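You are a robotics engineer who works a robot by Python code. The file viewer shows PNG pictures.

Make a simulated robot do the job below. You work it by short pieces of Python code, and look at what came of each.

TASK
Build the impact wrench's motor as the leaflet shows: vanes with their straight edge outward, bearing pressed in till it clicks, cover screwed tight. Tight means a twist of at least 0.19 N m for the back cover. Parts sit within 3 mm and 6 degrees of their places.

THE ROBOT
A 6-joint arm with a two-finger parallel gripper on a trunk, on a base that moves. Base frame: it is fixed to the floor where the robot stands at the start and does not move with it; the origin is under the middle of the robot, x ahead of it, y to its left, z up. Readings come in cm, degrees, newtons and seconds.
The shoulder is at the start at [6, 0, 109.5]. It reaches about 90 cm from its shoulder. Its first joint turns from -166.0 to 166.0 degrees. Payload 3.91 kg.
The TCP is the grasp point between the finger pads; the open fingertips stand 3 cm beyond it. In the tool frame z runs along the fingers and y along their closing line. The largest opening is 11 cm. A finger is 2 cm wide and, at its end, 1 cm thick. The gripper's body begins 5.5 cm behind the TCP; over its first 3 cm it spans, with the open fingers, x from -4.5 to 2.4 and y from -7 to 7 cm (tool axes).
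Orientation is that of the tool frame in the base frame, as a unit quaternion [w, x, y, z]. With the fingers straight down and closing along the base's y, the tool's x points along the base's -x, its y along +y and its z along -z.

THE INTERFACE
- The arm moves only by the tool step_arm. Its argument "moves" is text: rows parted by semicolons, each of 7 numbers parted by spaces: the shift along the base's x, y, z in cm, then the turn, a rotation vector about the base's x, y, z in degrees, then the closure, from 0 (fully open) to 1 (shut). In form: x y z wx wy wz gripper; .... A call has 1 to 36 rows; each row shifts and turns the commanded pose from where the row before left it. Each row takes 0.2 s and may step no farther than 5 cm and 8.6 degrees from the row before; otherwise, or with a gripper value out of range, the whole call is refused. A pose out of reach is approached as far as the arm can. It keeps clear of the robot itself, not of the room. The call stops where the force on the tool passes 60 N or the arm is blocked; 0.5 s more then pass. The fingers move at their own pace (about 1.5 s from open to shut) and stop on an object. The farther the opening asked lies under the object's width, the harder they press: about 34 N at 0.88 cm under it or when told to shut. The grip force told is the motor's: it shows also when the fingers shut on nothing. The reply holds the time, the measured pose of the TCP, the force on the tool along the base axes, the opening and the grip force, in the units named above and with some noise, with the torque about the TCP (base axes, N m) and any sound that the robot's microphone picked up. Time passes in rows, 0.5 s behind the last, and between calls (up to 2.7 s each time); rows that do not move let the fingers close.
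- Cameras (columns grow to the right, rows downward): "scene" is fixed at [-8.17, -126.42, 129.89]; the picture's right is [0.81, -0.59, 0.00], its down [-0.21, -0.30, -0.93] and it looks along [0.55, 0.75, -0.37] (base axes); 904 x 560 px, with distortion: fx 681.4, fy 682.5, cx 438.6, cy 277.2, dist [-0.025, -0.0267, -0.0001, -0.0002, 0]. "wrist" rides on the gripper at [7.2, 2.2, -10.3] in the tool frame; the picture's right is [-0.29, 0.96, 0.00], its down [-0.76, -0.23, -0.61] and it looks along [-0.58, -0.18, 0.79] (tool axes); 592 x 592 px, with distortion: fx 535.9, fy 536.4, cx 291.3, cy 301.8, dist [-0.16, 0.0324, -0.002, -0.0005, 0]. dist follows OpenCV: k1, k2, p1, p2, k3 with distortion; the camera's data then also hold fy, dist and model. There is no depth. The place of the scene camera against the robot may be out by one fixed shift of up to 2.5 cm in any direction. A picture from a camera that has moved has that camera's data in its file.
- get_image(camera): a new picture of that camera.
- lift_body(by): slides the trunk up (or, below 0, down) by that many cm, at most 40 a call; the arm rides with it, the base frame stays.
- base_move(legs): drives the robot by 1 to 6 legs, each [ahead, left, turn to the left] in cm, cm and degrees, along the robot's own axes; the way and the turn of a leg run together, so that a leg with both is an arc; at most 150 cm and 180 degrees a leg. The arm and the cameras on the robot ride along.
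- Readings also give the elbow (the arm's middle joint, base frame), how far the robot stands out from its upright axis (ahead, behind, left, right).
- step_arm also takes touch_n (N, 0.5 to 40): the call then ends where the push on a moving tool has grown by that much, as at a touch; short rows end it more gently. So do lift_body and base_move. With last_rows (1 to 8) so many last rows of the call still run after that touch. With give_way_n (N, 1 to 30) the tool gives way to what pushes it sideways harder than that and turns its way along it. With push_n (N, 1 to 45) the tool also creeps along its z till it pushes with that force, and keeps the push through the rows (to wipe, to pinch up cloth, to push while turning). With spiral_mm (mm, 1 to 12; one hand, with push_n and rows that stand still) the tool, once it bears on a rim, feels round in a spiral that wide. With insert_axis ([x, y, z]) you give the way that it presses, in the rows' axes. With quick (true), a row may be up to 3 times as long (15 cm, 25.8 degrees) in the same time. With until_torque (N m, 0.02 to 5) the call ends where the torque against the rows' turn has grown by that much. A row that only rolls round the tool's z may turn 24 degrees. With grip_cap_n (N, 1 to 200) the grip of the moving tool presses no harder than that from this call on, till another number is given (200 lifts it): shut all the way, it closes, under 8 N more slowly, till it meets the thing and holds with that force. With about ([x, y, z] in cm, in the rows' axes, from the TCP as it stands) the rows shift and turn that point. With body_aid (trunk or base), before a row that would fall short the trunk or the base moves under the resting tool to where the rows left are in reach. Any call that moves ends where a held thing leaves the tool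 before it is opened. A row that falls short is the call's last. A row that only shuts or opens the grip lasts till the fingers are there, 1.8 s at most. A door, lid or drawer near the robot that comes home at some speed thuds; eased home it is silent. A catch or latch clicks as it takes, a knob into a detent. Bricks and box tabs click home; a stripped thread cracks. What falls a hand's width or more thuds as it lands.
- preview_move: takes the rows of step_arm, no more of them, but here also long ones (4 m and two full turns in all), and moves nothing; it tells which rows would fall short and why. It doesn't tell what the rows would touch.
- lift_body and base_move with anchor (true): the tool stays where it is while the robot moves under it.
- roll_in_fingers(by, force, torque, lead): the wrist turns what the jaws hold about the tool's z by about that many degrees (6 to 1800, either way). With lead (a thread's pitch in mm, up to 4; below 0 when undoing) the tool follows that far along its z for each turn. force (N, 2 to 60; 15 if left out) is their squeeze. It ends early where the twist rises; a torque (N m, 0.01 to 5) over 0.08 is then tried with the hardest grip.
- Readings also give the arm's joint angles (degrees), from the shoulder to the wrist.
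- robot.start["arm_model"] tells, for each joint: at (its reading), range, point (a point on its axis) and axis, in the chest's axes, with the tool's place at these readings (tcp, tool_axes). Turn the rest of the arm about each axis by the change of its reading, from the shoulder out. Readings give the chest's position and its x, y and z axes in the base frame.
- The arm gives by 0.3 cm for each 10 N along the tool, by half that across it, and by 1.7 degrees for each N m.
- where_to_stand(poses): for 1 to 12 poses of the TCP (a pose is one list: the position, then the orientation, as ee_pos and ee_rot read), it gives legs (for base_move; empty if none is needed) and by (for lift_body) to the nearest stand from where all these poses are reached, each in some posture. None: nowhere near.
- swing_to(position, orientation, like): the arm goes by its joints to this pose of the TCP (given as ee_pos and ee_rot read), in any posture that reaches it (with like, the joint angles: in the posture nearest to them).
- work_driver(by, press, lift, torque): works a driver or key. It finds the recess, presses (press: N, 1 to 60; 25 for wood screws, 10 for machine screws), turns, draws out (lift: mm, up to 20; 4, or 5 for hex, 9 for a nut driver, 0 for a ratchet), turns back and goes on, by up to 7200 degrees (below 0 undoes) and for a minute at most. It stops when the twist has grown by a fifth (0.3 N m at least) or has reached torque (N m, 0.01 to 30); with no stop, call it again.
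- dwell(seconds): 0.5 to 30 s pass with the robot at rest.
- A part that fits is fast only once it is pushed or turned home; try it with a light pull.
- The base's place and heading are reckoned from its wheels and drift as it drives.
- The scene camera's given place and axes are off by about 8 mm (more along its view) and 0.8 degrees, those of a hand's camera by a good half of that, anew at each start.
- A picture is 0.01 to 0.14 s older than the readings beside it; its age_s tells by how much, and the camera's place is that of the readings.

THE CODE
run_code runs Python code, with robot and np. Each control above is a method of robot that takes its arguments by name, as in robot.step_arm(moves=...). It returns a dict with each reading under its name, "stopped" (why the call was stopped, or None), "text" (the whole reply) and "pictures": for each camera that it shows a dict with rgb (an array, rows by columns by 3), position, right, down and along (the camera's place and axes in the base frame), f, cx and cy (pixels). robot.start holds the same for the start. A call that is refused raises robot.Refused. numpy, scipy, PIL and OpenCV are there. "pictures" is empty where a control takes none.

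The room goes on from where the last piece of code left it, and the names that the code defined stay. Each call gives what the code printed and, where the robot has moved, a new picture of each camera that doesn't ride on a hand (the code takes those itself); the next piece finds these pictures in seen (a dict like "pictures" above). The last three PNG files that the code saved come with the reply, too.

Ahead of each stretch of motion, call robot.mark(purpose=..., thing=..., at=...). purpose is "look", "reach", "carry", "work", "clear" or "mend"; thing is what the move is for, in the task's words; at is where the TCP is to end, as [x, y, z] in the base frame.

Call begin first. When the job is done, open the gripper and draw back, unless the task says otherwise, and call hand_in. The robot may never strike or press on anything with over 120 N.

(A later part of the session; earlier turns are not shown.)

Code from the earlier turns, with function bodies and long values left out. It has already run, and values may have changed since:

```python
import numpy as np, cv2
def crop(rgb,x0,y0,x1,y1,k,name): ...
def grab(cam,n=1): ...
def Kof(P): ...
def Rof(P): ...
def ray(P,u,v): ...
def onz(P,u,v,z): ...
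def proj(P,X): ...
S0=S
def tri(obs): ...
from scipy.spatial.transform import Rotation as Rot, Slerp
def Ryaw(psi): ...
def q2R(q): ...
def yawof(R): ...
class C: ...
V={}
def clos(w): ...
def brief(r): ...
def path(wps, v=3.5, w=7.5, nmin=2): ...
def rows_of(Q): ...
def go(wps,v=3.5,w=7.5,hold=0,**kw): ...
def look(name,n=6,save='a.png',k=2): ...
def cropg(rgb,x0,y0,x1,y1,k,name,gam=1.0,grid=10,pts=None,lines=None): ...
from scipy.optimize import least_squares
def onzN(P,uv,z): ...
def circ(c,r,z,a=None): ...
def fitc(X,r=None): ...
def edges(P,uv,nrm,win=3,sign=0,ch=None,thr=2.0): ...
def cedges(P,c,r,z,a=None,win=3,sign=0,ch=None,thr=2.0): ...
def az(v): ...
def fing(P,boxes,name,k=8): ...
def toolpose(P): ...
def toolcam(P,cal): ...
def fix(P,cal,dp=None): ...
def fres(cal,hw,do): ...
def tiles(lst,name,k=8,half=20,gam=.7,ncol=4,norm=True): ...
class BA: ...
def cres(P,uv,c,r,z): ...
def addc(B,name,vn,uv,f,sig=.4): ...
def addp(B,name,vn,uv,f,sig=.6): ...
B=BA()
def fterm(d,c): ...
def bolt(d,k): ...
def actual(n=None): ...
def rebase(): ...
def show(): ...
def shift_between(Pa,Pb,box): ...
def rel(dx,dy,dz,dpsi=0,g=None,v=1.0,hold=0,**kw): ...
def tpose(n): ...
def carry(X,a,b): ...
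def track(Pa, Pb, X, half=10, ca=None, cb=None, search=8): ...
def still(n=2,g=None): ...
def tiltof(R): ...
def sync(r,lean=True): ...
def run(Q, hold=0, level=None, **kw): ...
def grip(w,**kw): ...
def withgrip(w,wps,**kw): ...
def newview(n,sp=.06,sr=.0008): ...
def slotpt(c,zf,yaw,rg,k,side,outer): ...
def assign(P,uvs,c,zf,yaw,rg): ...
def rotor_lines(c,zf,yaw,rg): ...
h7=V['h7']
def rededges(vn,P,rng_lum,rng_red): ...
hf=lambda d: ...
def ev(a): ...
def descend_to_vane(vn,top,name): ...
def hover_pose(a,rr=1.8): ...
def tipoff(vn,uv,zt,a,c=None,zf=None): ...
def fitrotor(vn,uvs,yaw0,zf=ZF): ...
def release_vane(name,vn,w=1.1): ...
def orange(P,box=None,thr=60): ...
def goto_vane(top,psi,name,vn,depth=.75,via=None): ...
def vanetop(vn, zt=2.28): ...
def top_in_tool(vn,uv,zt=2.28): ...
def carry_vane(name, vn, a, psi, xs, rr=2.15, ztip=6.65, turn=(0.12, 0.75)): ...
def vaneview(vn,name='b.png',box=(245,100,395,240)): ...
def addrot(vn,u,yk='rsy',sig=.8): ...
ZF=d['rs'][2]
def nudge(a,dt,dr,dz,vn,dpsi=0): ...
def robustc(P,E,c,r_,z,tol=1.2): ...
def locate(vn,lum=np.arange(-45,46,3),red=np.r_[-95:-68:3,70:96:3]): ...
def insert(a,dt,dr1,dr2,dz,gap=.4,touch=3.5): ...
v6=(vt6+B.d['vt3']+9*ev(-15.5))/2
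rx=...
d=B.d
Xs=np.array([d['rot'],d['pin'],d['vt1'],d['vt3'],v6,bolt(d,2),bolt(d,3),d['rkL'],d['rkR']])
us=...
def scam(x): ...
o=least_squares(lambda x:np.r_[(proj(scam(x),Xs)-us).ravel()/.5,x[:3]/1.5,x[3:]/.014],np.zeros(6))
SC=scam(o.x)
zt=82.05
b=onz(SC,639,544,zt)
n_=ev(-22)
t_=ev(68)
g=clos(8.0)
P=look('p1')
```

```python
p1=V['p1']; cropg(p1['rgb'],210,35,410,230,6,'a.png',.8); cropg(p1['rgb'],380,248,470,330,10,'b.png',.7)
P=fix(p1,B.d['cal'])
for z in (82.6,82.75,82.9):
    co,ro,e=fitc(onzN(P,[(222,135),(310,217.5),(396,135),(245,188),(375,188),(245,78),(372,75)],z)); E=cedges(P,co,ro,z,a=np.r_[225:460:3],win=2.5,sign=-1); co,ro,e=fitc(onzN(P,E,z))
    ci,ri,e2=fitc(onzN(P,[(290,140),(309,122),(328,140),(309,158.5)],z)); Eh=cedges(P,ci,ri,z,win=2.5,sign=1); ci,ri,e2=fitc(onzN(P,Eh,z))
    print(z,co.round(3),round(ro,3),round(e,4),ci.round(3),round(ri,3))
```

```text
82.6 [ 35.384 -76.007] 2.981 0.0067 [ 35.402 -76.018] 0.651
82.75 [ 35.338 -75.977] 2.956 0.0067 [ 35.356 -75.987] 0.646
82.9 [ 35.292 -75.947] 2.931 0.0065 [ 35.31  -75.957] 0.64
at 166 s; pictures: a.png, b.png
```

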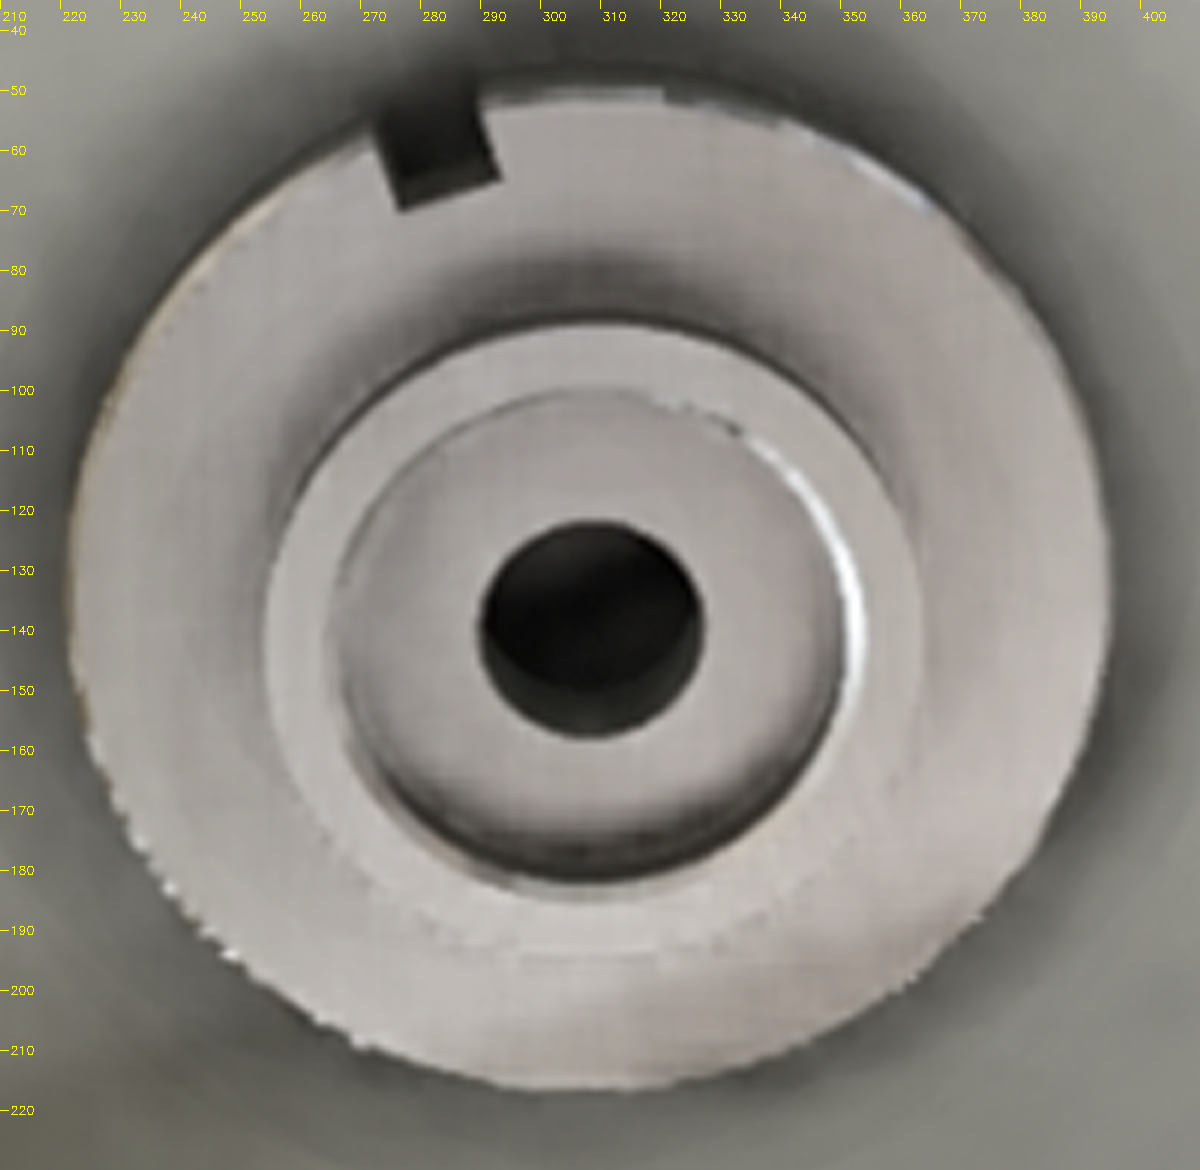

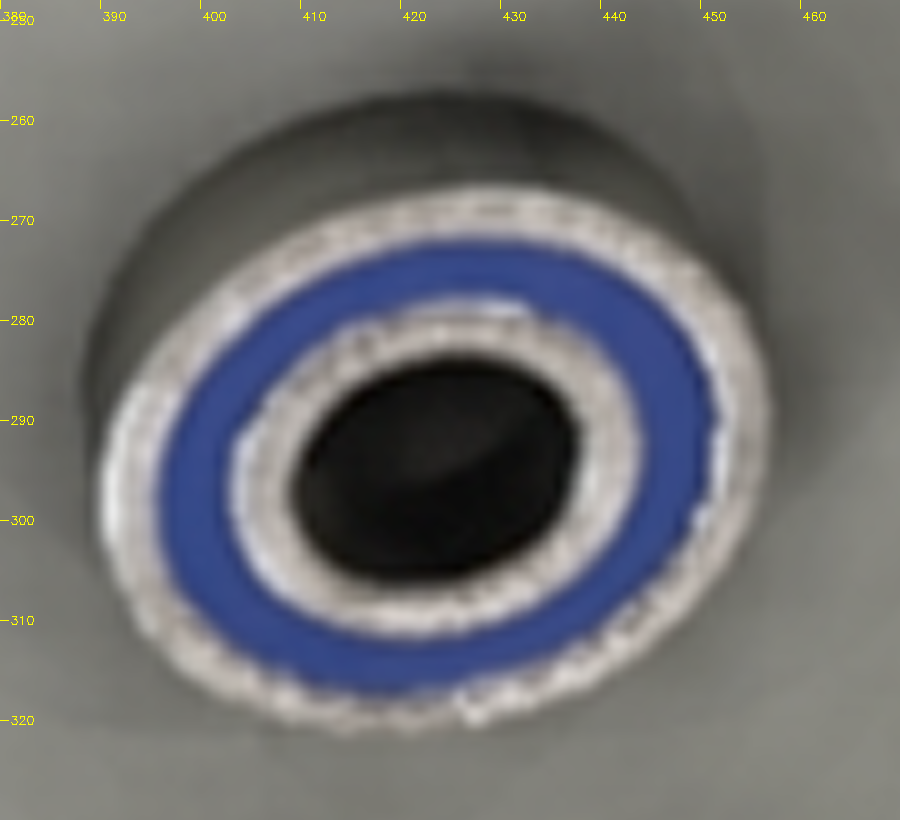

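```python
z=82.78; pc_=np.array([35.335,-75.975]); N=onzN(P,[(276.5,70.3),(293.5,65)],z); naz=az(N.mean(0)[:2]-pc_); print('notch',naz,np.linalg.norm(N[0]-N[1]),np.linalg.norm(N.mean(0)[:2]-pc_))
for zb in (82.9,83,83.1): print('bearing',zb,fitc(onzN(P,[(390,298),(400,316),(418,321.5),(445,311),(457,290),(450,274),(428,266.3),(403,276.5)],zb))[:2])
print('bearing bottom',fitc(onzN(P,[(388.5,283),(395,270),(410,260),(425,257),(440,261),(448,268)],82.05))[:2])
p,R=toolpose(p1); tgt=np.r_[pc_-2.7*R[:2,2],85.22]; dl=tgt-p; print(dl)
robot.mark(purpose='reach',thing='end plate',at=[35.33,-75.97,85.2])
x,y,zc_=C.p+dl; zc_=85.3; ps=C.psi+((naz-180)-yawof(R))
Q=path([(x,y,zc_+2.5,ps,C.g),(x,y,zc_,ps,C.g)],v=.9)
r=run(Q,touch_n=4); show(); P=look('p2')
```

```text
notch 158.19479198027048 0.5661856410099075 2.537815719115881
bearing 82.9 (array([ 43.42408859, -76.38727959]), np.float64(1.391734690994431))
bearing 83 (array([ 43.34726366, -76.3646306 ]), np.float64(1.3838000017353458))
bearing 83.1 (array([ 43.27043866, -76.34198158]), np.float64(1.3758652745853832))
bearing bottom (array([ 43.49108728, -76.41157343]), np.float64(1.362478088569828))
[ 0.13363667  0.33533543 -5.66819814]
t 168.5 pos [35.33, -75.68, 85.35] cmd [ 35.23 -75.86  85.3 ] yaw -21.90/-21.87 z [-0.0012  0.0043 -1.    ] F [0.2, 0.1, -1.3] T [-0.01, -0.03, 0.05] open 7.96 gf 0.1 stop None
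    joint angles: [65.8, 58.0, 0.0, 75.7, 0.0, 46.5, -43.8] | joints allow a turn about the tool's z of: [210.0, -120.0] | trunk travel left (down, up): [-53.5, 5.5]
actual [ 35.322 -75.627  85.298] -21.88 [-0.0011  0.0054 -1.    ] err [ 0.089  0.238 -0.002] -0.01
p2 cam [ 29.45 -70.96  95.63] in tool [  7.24   2.22 -10.25] vs cmd [  7.19   2.4  -10.33]
at 169 s; pictures: scene, a.png
```

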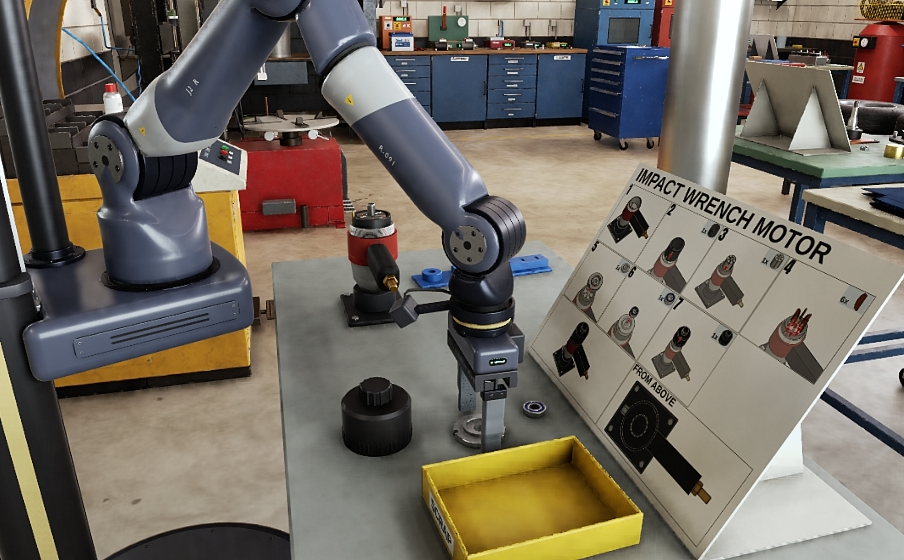

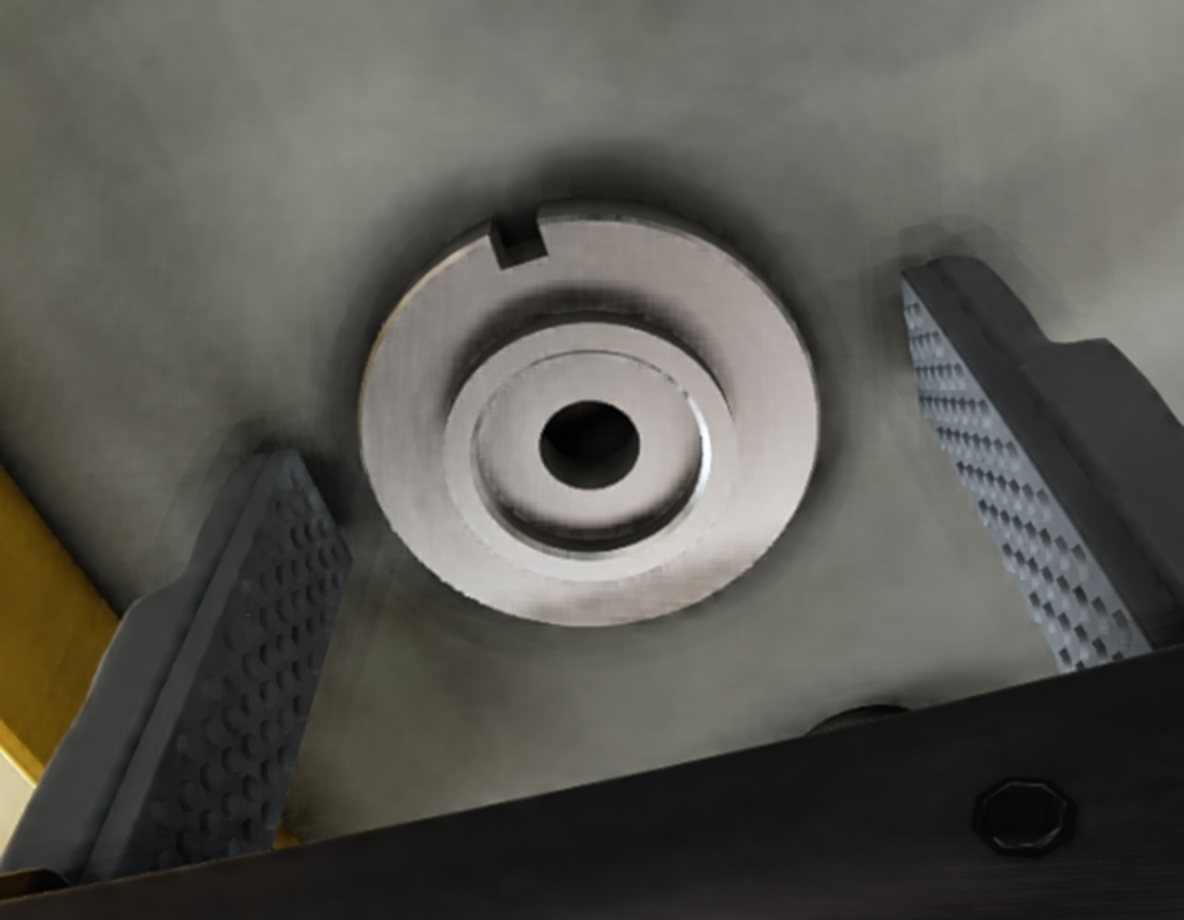

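```python
def plate_in_tool(vn,init):
    T=toolcam(V[vn],B.d['cal']); out=None
    co,ro,e=fitc(onzN(T,init,2.5)); E=cedges(T,co,ro,2.5,a=np.r_[110:250:3,60:75:3,285:300:3],win=2.5,sign=-1)
    Eh=cedges(T,co,.645,2.5,win=4,sign=1)
    for z in (2.3,2.4,2.5,2.6):
        co,ro,e=fitc(onzN(T,E,z)); ci,ri,e2=fitc(onzN(T,Eh,z)); print(z,co.round(3),round(ro,3),round(e,4),ci.round(3),round(ri,3))
    return T,E,Eh
T,E,Eh=plate_in_tool('p2',[(180,210),(294,313.5),(409.5,207),(220,290),(375,283),(215,135),(380,135)])
cropg(T['rgb'],170,85,420,325,4.5,'a.png',.8,pts=np.r_[E,Eh])
```

```text
2.3 [ 0.131 -0.182] 2.863 0.0047 [ 0.133 -0.176] 0.631
2.4 [ 0.078 -0.197] 2.887 0.0047 [ 0.08  -0.191] 0.636
2.5 [ 0.025 -0.213] 2.912 0.0048 [ 0.027 -0.207] 0.641
2.6 [-0.027 -0.228] 2.936 0.0048 [-0.026 -0.222] 0.647
at 169 s; pictures: a.png
```

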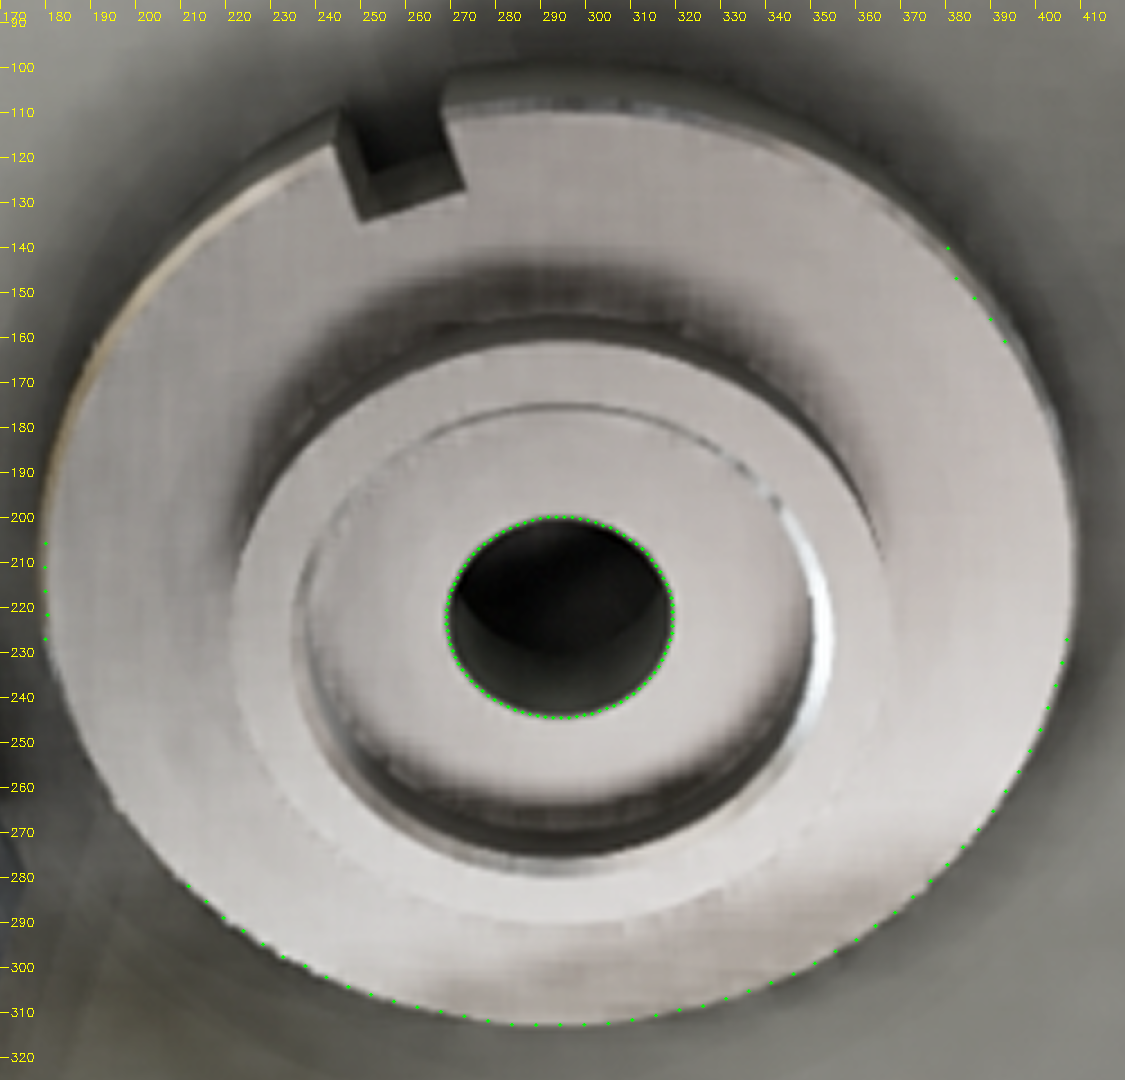

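```python
top=onz(T,250,134.3,2.6); 
for z in (3.2,3.3,3.4): print(z,(onz(T,251.7,123.5,z)-top).round(3))
Rt=Ryaw(C.psi); dl=Rt@[-.02,-.2,.17]
r=rel(*dl,v=.2,touch_n=4)
if not r['stopped']: r=grip(None)
P=look('p3')
```

```text
3.2 [0.053 0.023 0.6  ]
3.3 [0.023 0.006 0.7  ]
3.4 [-0.007 -0.01   0.8  ]
t 169.6 pos [35.33, -75.98, 85.37] cmd [ 35.18 -76.06  85.13] yaw -21.90/-21.87 z [-8.0e-04  6.3e-03 -1.0e+00] F [-0.6, 0.1, 0.3] T [0.01, 0.03, 0.0] open 7.96 gf 0.0 stop None
    joint angles: [66.0, 58.4, 0.0, 75.2, 0.0, 46.7, -44.0] | joints allow a turn about the tool's z of: [210.0, -120.0] | trunk travel left (down, up): [-53.5, 5.5]
t 170.8 pos [35.34, -75.96, 85.35] cmd [ 35.18 -76.06  85.13] yaw -21.90/-21.87 z [-0.004   0.011  -0.9999] F [0.5, 0.1, 0.5] T [0.03, 0.01, 0.03] open 5.86 gf 34.0 stop None
    mean force: [-0.18, -0.13, -0.03] | joint angles: [66.0, 58.5, 0.0, 75.0, 0.0, 47.0, -44.0] | joints allow a turn about the tool's z of: [210.0, -120.0] | trunk travel left (down, up): [-53.5, 5.5]
p3 cam [ 29.29 -71.38  95.53] in tool [  7.4    2.08 -10.1 ] vs cmd [  7.21   2.15 -10.4 ]
at 171 s; pictures: scene, a.png
```

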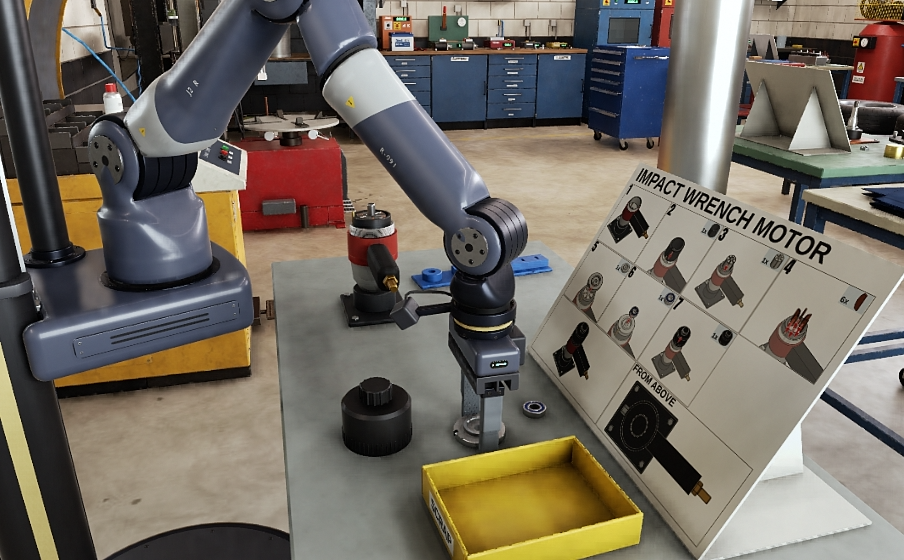

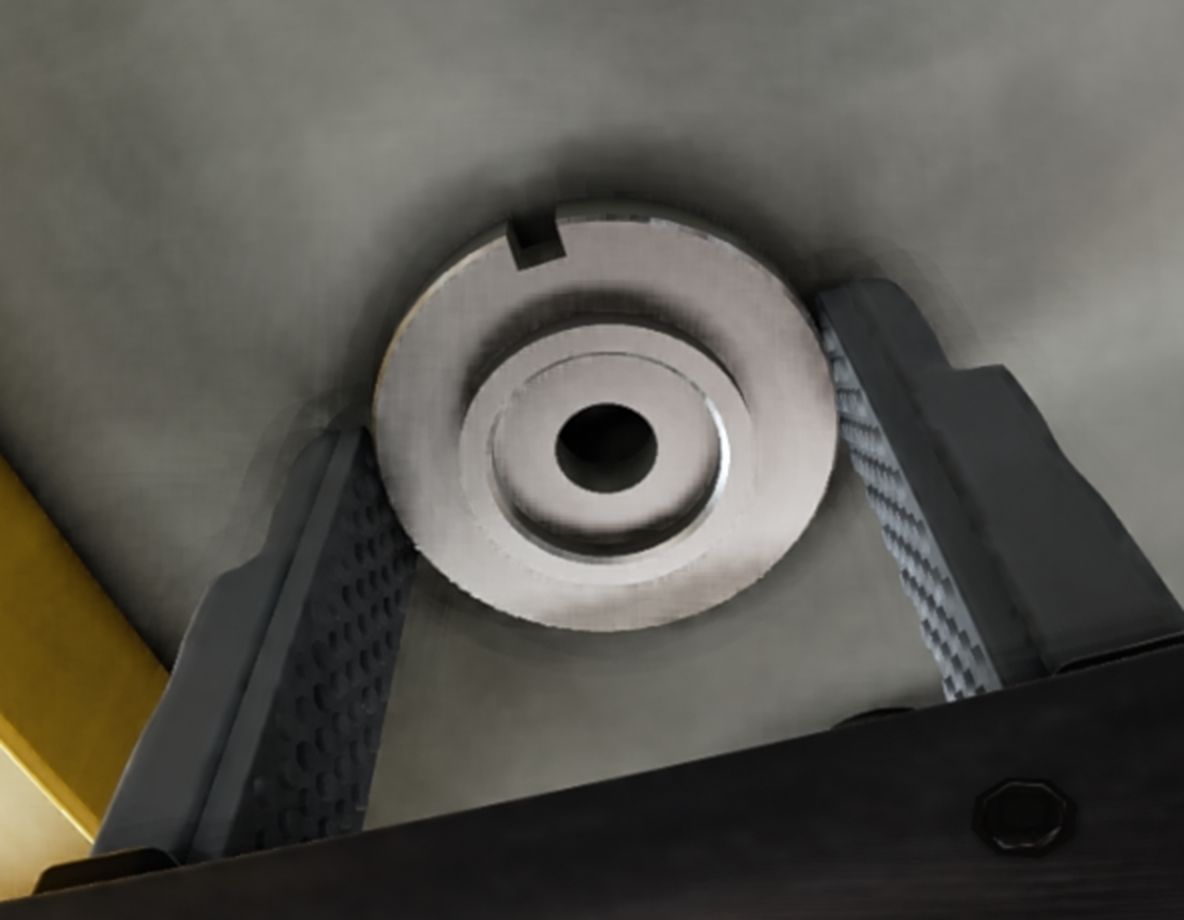

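```python
robot.mark(purpose='carry',thing='end plate',at=[43.8,-38.77,103.5])
x,y,z=C.p; c=np.array([43.8,-38.77,103.5])-[0,.15,0]
go([(x,y+.3,z+4,C.psi,1),(38.5,-62,101,C.psi,1),(c[0]-.5,c[1]-2,105.3,-22,1),(*c,-22,1)],v=3.2)
show(); P=look('p4')
T,E,Eh=plate_in_tool('p4',[(187,212),(303,316),(418.5,210),(228,292),(383,287),(222,137),(389,137)])
cropg(T['rgb'],170,30,430,325,4,'b.png',.8,pts=np.r_[E,Eh])
```

```text
t 175.2 pos [44.05, -38.76, 103.44] cmd [ 43.8  -38.92 103.5 ] yaw -21.90/-22.00 z [-0.0032  0.0047 -1.    ] F [-0.2, -0.5, 0.2] T [0.01, -0.03, -0.02] open 5.86 gf 33.6 stop None
    joint angles: [18.8, 13.5, 0.0, 111.2, 0.3, 55.5, 3.1] | joints allow a turn about the tool's z of: [170.0, -170.0] | trunk travel left (down, up): [-53.5, 5.5]
actual [ 43.926 -38.748 103.388] -21.88 [-0.0026  0.0035 -1.    ] err [ 0.126  0.172 -0.112] 0.12
p4 cam [ 38.07 -34.06 113.72] in tool [  7.35   2.16 -10.24] vs cmd [  7.13   2.36 -10.22]
2.3 [0.032 0.   ] 2.916 0.0061 [0.021 0.014] 0.643
2.4 [-0.022 -0.014] 2.94 0.0062 [-0.032 -0.   ] 0.649
2.5 [-0.075 -0.028] 2.965 0.0062 [-0.086 -0.014] 0.654
2.6 [-0.129 -0.042] 2.989 0.0063 [-0.14  -0.028] 0.66
at 175 s; pictures: scene, a.png, b.png
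```

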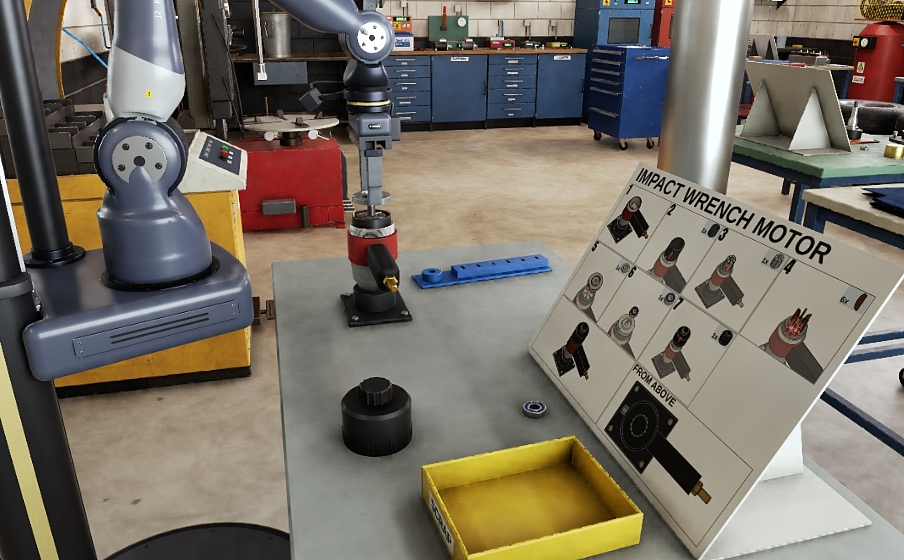

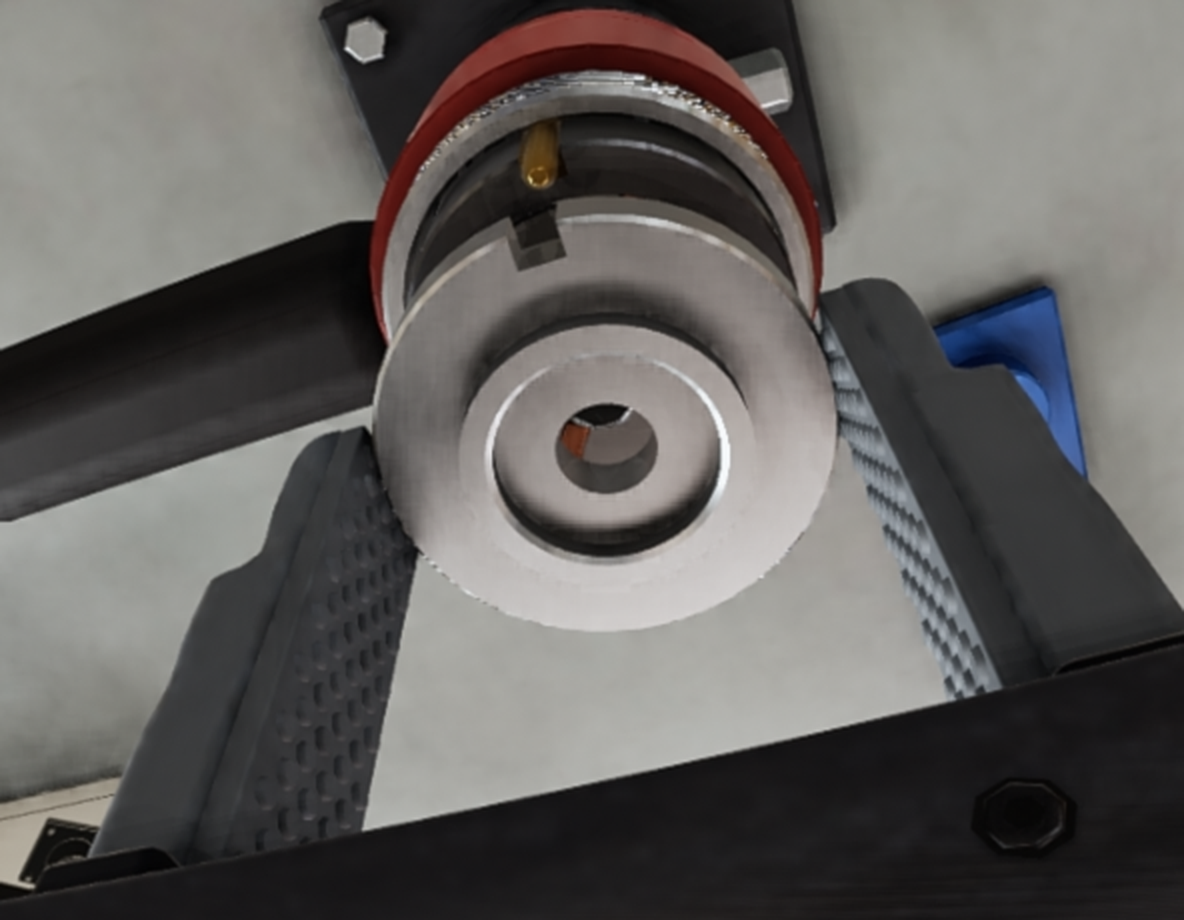

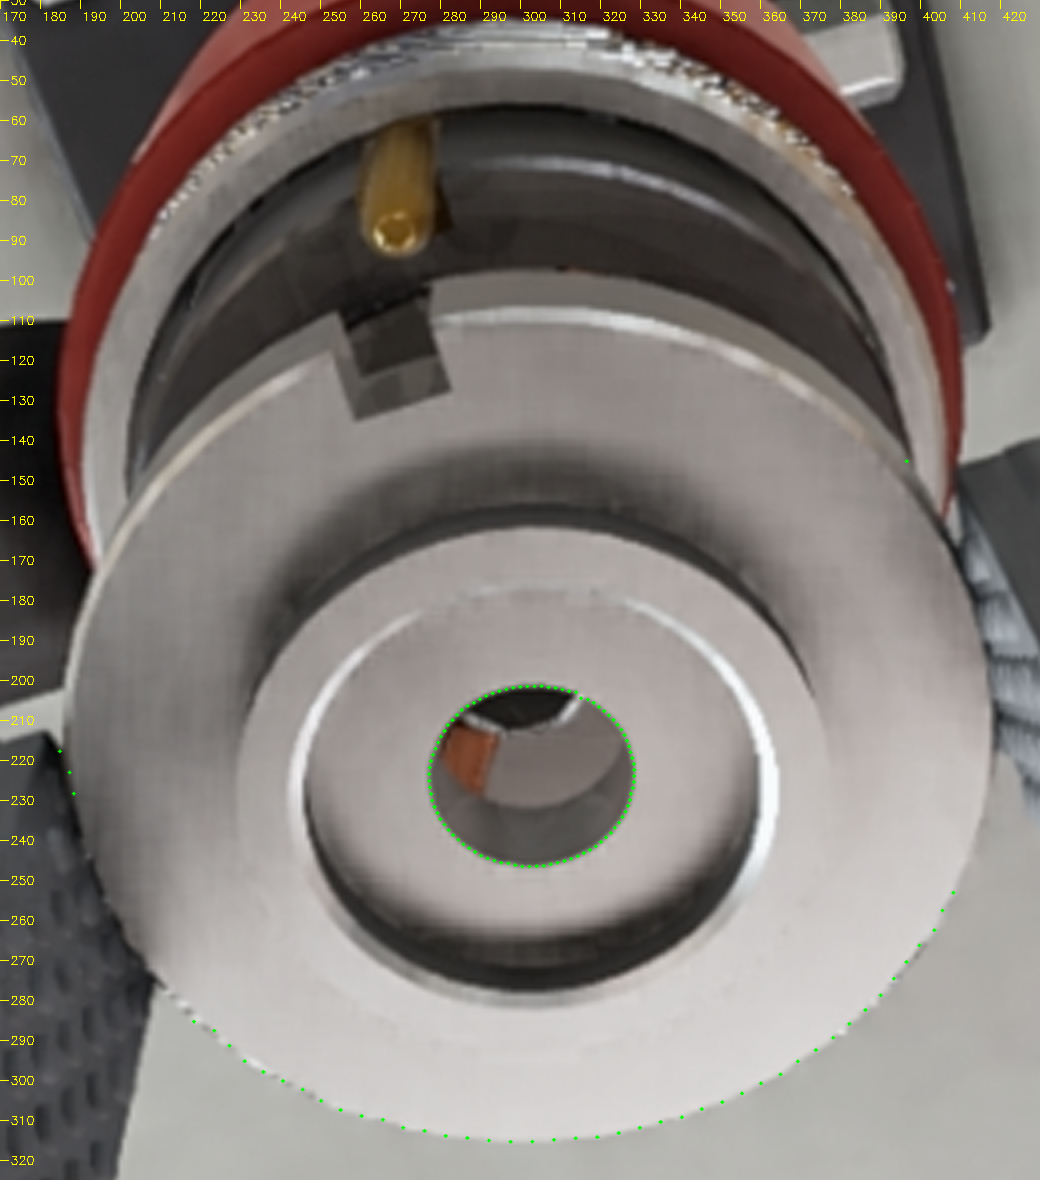

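```python
E=locate('p4'); addp(B,'pin','p4',(269,88),lambda d:d['pin'],.6); B.solve([],False); p,R=tpose('p4'); P=B.c['p4']; d=B.d
HT=np.array([-.03,-.003,2.4]); hole=p+R@(HT+[0,0,.75]); print('tcp',p,'hole bottom',hole,'shaft',rx[:2],'off',rx[:2]-hole[:2])
zs=ZF+d['rg'][3]
print('shaft from arc',fitc(onzN(P,[(285,209),(292,212.3),(300,213),(308,211),(314,205)],zs-.03),.53))
N=onzN(P,[(258.7,135.3),(283,128)],(p+R@HT)[2]); top=p+R@HT; print('notch az',az(N.mean(0)-top),'pin az from shaft',az(d['pin'][:2]-rx[:2]),np.linalg.norm(d['pin'][:2]-rx[:2]),d['pin'])
```

```text
tcp [ 43.88569297 -38.72247195 103.39273099] hole bottom [ 43.9042126  -38.7252573  100.24264238] shaft [ 43.79910692 -38.76661077] off [-0.10510568 -0.04135347]
shaft from arc (array([ 43.77100602, -38.74968418]), 0.53, np.float64(0.003559163414277422))
notch az 158.15859244408466 pin az from shaft 156.68802989624203 2.8252180072526483 [ 41.20452918 -37.64856641  98.55264221]
at 175 s; pictures: none, as the robot has not moved
```

```python
robot.mark(purpose='carry',thing='end plate',at=[43.8,-38.76,101.0])
x,y,z=C.p; ps=C.psi; x2,y2,ps2=x-.09,y-.04,ps-1.4
zs=[.05,.3,.5,.65,.8,.95,1.2,1.45,1.6,1.75,1.9,2.05,2.2,2.35,2.5,2.65,2.8]
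Q=np.array([[x,y,z,ps,1]]+[[x2,y2,z-k,ps2,1] for k in zs])
r=run(Q,touch_n=6); show(); P=look('p5')
E=locate('p5',red=np.r_[-85:-66:3,66:76:3]); B.solve([],False); p,R=tpose('p5'); print('tcp',p,'plate bottom',p+R@(HT+[0,0,.75]))
```

```text
t 177.2 pos [43.84, -38.7, 102.87] cmd [ 43.71 -38.96 102.84] yaw -23.18/-23.40 z [-0.0031  0.0047 -1.    ] F [0.6, 0.1, -0.1] T [0.06, -0.03, 0.03] open 5.86 gf 34.4 stop stopped in row 8: the force on the tool changed by as much as was asked; the commanded pose now lies on the row's line, as far along as the tool got
    joint angles: [19.0, 14.2, 0.0, 111.9, 0.3, 54.1, 4.1] | joints allow a turn about the tool's z of: [160.0, -170.0] | trunk travel left (down, up): [-53.5, 5.5] | stopped in row 8: the force on the tool changed by as much as was asked; the commanded pose now lies on the row's line, as far along as the tool got
actual [ 43.784 -38.935 102.71 ] -23.18 [-0.0011  0.0049 -1.    ] err [ 0.074  0.025 -0.13 ] 0.22
p5 cam [ 38.02 -34.13 113.04] in tool [  7.2    1.94 -10.13] vs cmd [  7.14   2.17 -10.2 ]
tcp [ 43.74364707 -38.84294253 102.70777573] plate bottom [ 43.76646504 -38.84190721  99.55771426]
at 177 s; pictures: scene, a.png
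```

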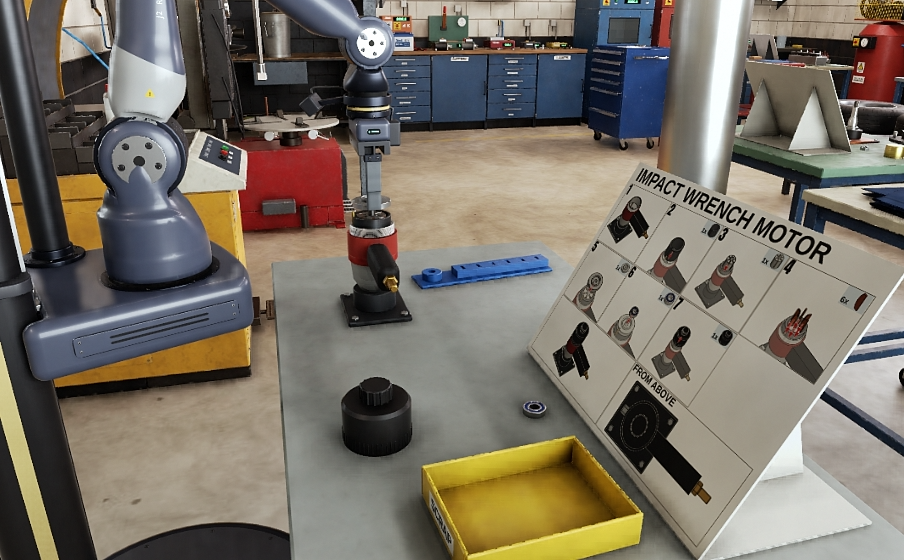

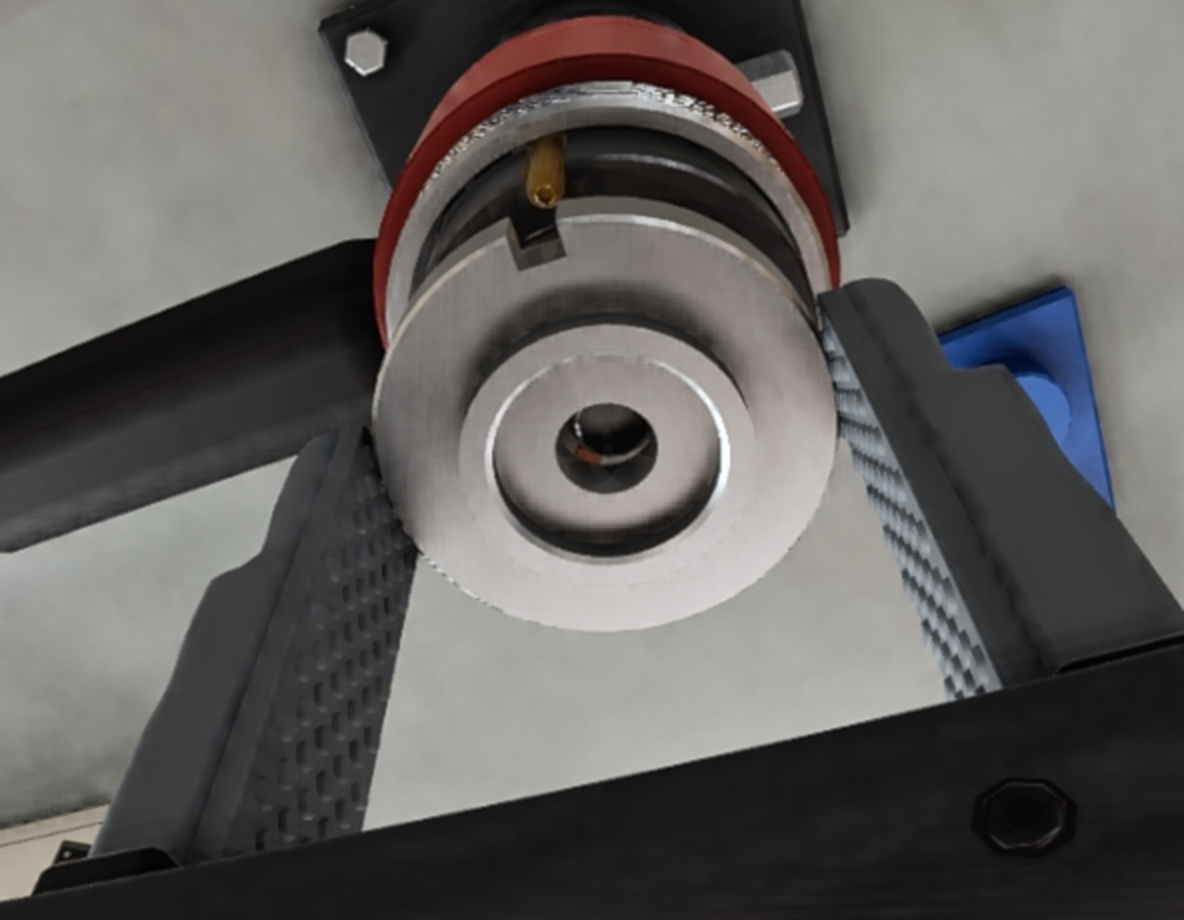

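```python
cropg(V['p5']['rgb'],268,192,338,255,12,'b.png',.6,5)
x,y,z=C.p; ps=C.psi; x2,y2=x+.01,y+.04
zs=[-.06,-.06,.08,.2,.32,.5,.7,.9,1.05,1.2,1.35,1.5,1.65,1.8,1.95,2.1]
Q=np.array([[x,y,z,ps,1]]+[[x2,y2,z-k,ps,1] for k in zs])
r=run(Q,touch_n=7); show(); P=look('p6')
E=locate('p6',red=np.r_[-85:-66:3,66:76:3]); B.solve([],False); p,R=tpose('p6'); print('tcp',p,'plate bottom',p+R@(HT+[0,0,.75]))
```

```text
t 180.8 pos [43.82, -38.8, 101.25] cmd [ 43.72 -38.92 101.22] yaw -23.18/-23.40 z [-0.0031  0.0047 -1.    ] F [0.3, 0.9, 0.6] T [0.1, -0.02, 0.0] open 5.86 gf 33.7 stop stopped in row 15: the force on the tool changed by as much as was asked; the commanded pose now lies on the row's line, as far along as the tool got
    joint angles: [18.8, 16.2, 0.0, 113.1, 0.3, 51.0, 4.3] | joints allow a turn about the tool's z of: [160.0, -170.0] | trunk travel left (down, up): [-53.5, 5.5] | stopped in row 15: the force on the tool changed by as much as was asked; the commanded pose now lies on the row's line, as far along as the tool got
actual [ 43.751 -38.884 101.127] -23.26 [-0.0026  0.0058 -1.    ] err [ 0.031  0.036 -0.093] 0.14
p6 cam [ 38.01 -34.08 111.47] in tool [  7.25   2.08 -10.18] vs cmd [  7.16   2.17 -10.25]
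tcp [ 43.77541929 -38.78975428 101.13430445] plate bottom [ 43.79366836 -38.7857855   97.98421553]
at 181 s; pictures: scene, b.png, a.png
```

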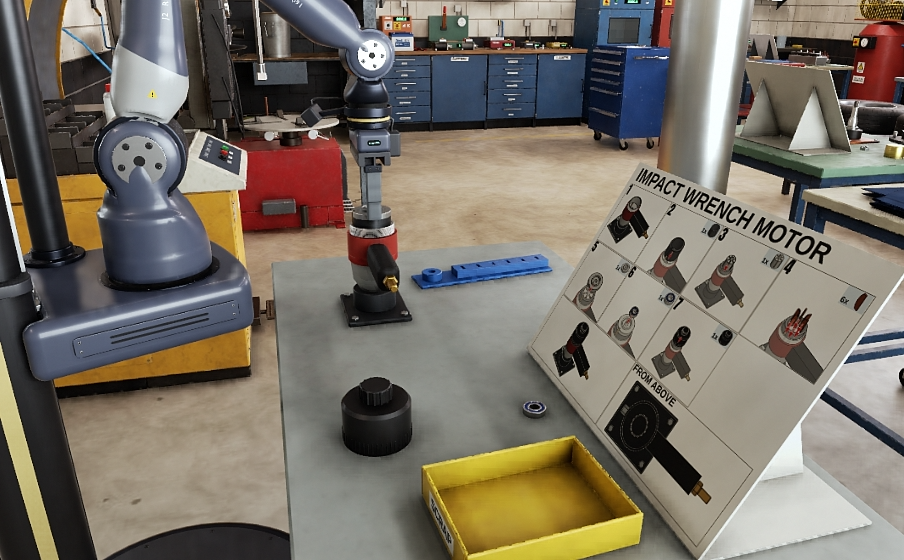

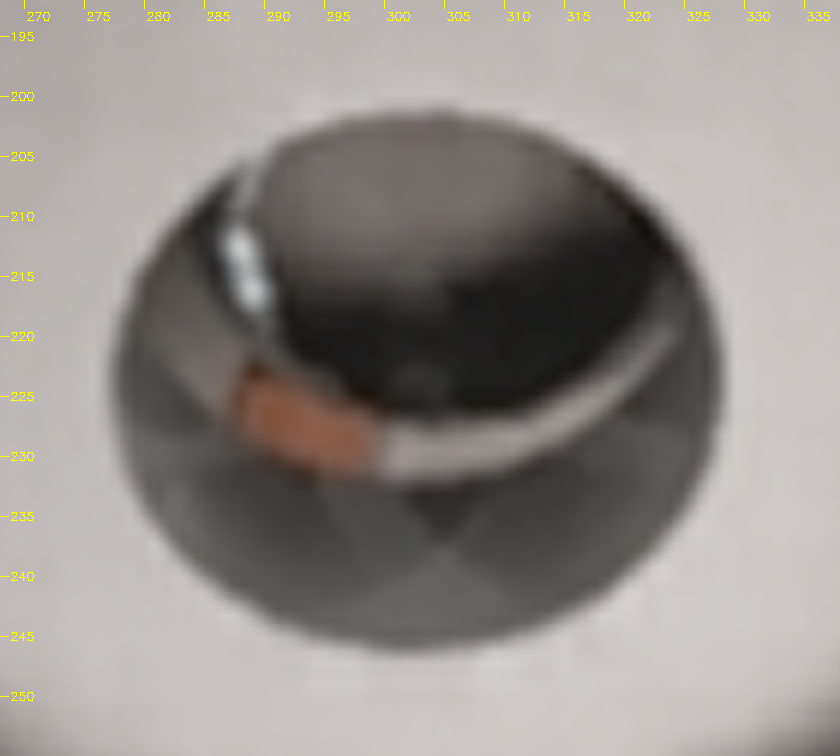

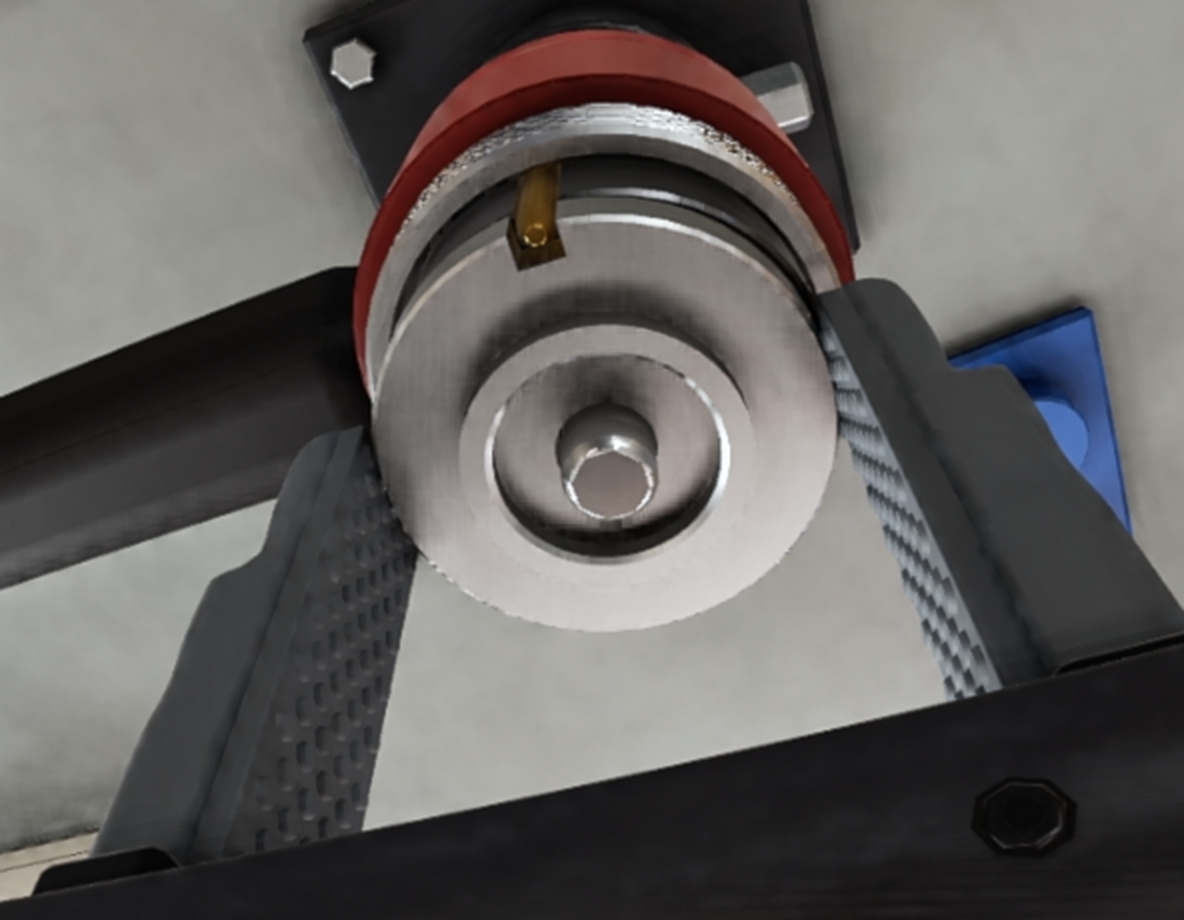

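```python
x,y,z=C.p; robot.mark(purpose='clear',thing='end plate',at=[round(x,2),round(y,2),105])
r=run(withgrip(7.2,[(x,y,105,C.psi,clos(7.2))],v=2)); P=look('p7')
E=locate('p7'); B.solve([],False); P=B.c['p7']
cropg(P['rgb'],190,40,410,250,5.5,'b.png',.8)
```

```text
t 182.5 pos [43.85, -38.7, 104.86] cmd [ 43.72 -38.92 105.  ] yaw -23.18/-23.40 z [-0.0031  0.0047 -1.    ] F [0.4, -0.4, -0.6] T [0.0, 0.02, -0.02] open 7.25 gf 0.0 stop None
    joint angles: [18.7, 11.7, 0.0, 110.2, 0.3, 58.3, 4.4] | joints allow a turn about the tool's z of: [160.0, -170.0] | trunk travel left (down, up): [-53.5, 5.5]
p7 cam [ 38.1  -33.97 115.26] in tool [  7.2    2.12 -10.36] vs cmd [  7.12   2.31 -10.26]
at 182 s; pictures: scene, a.png, b.png
```

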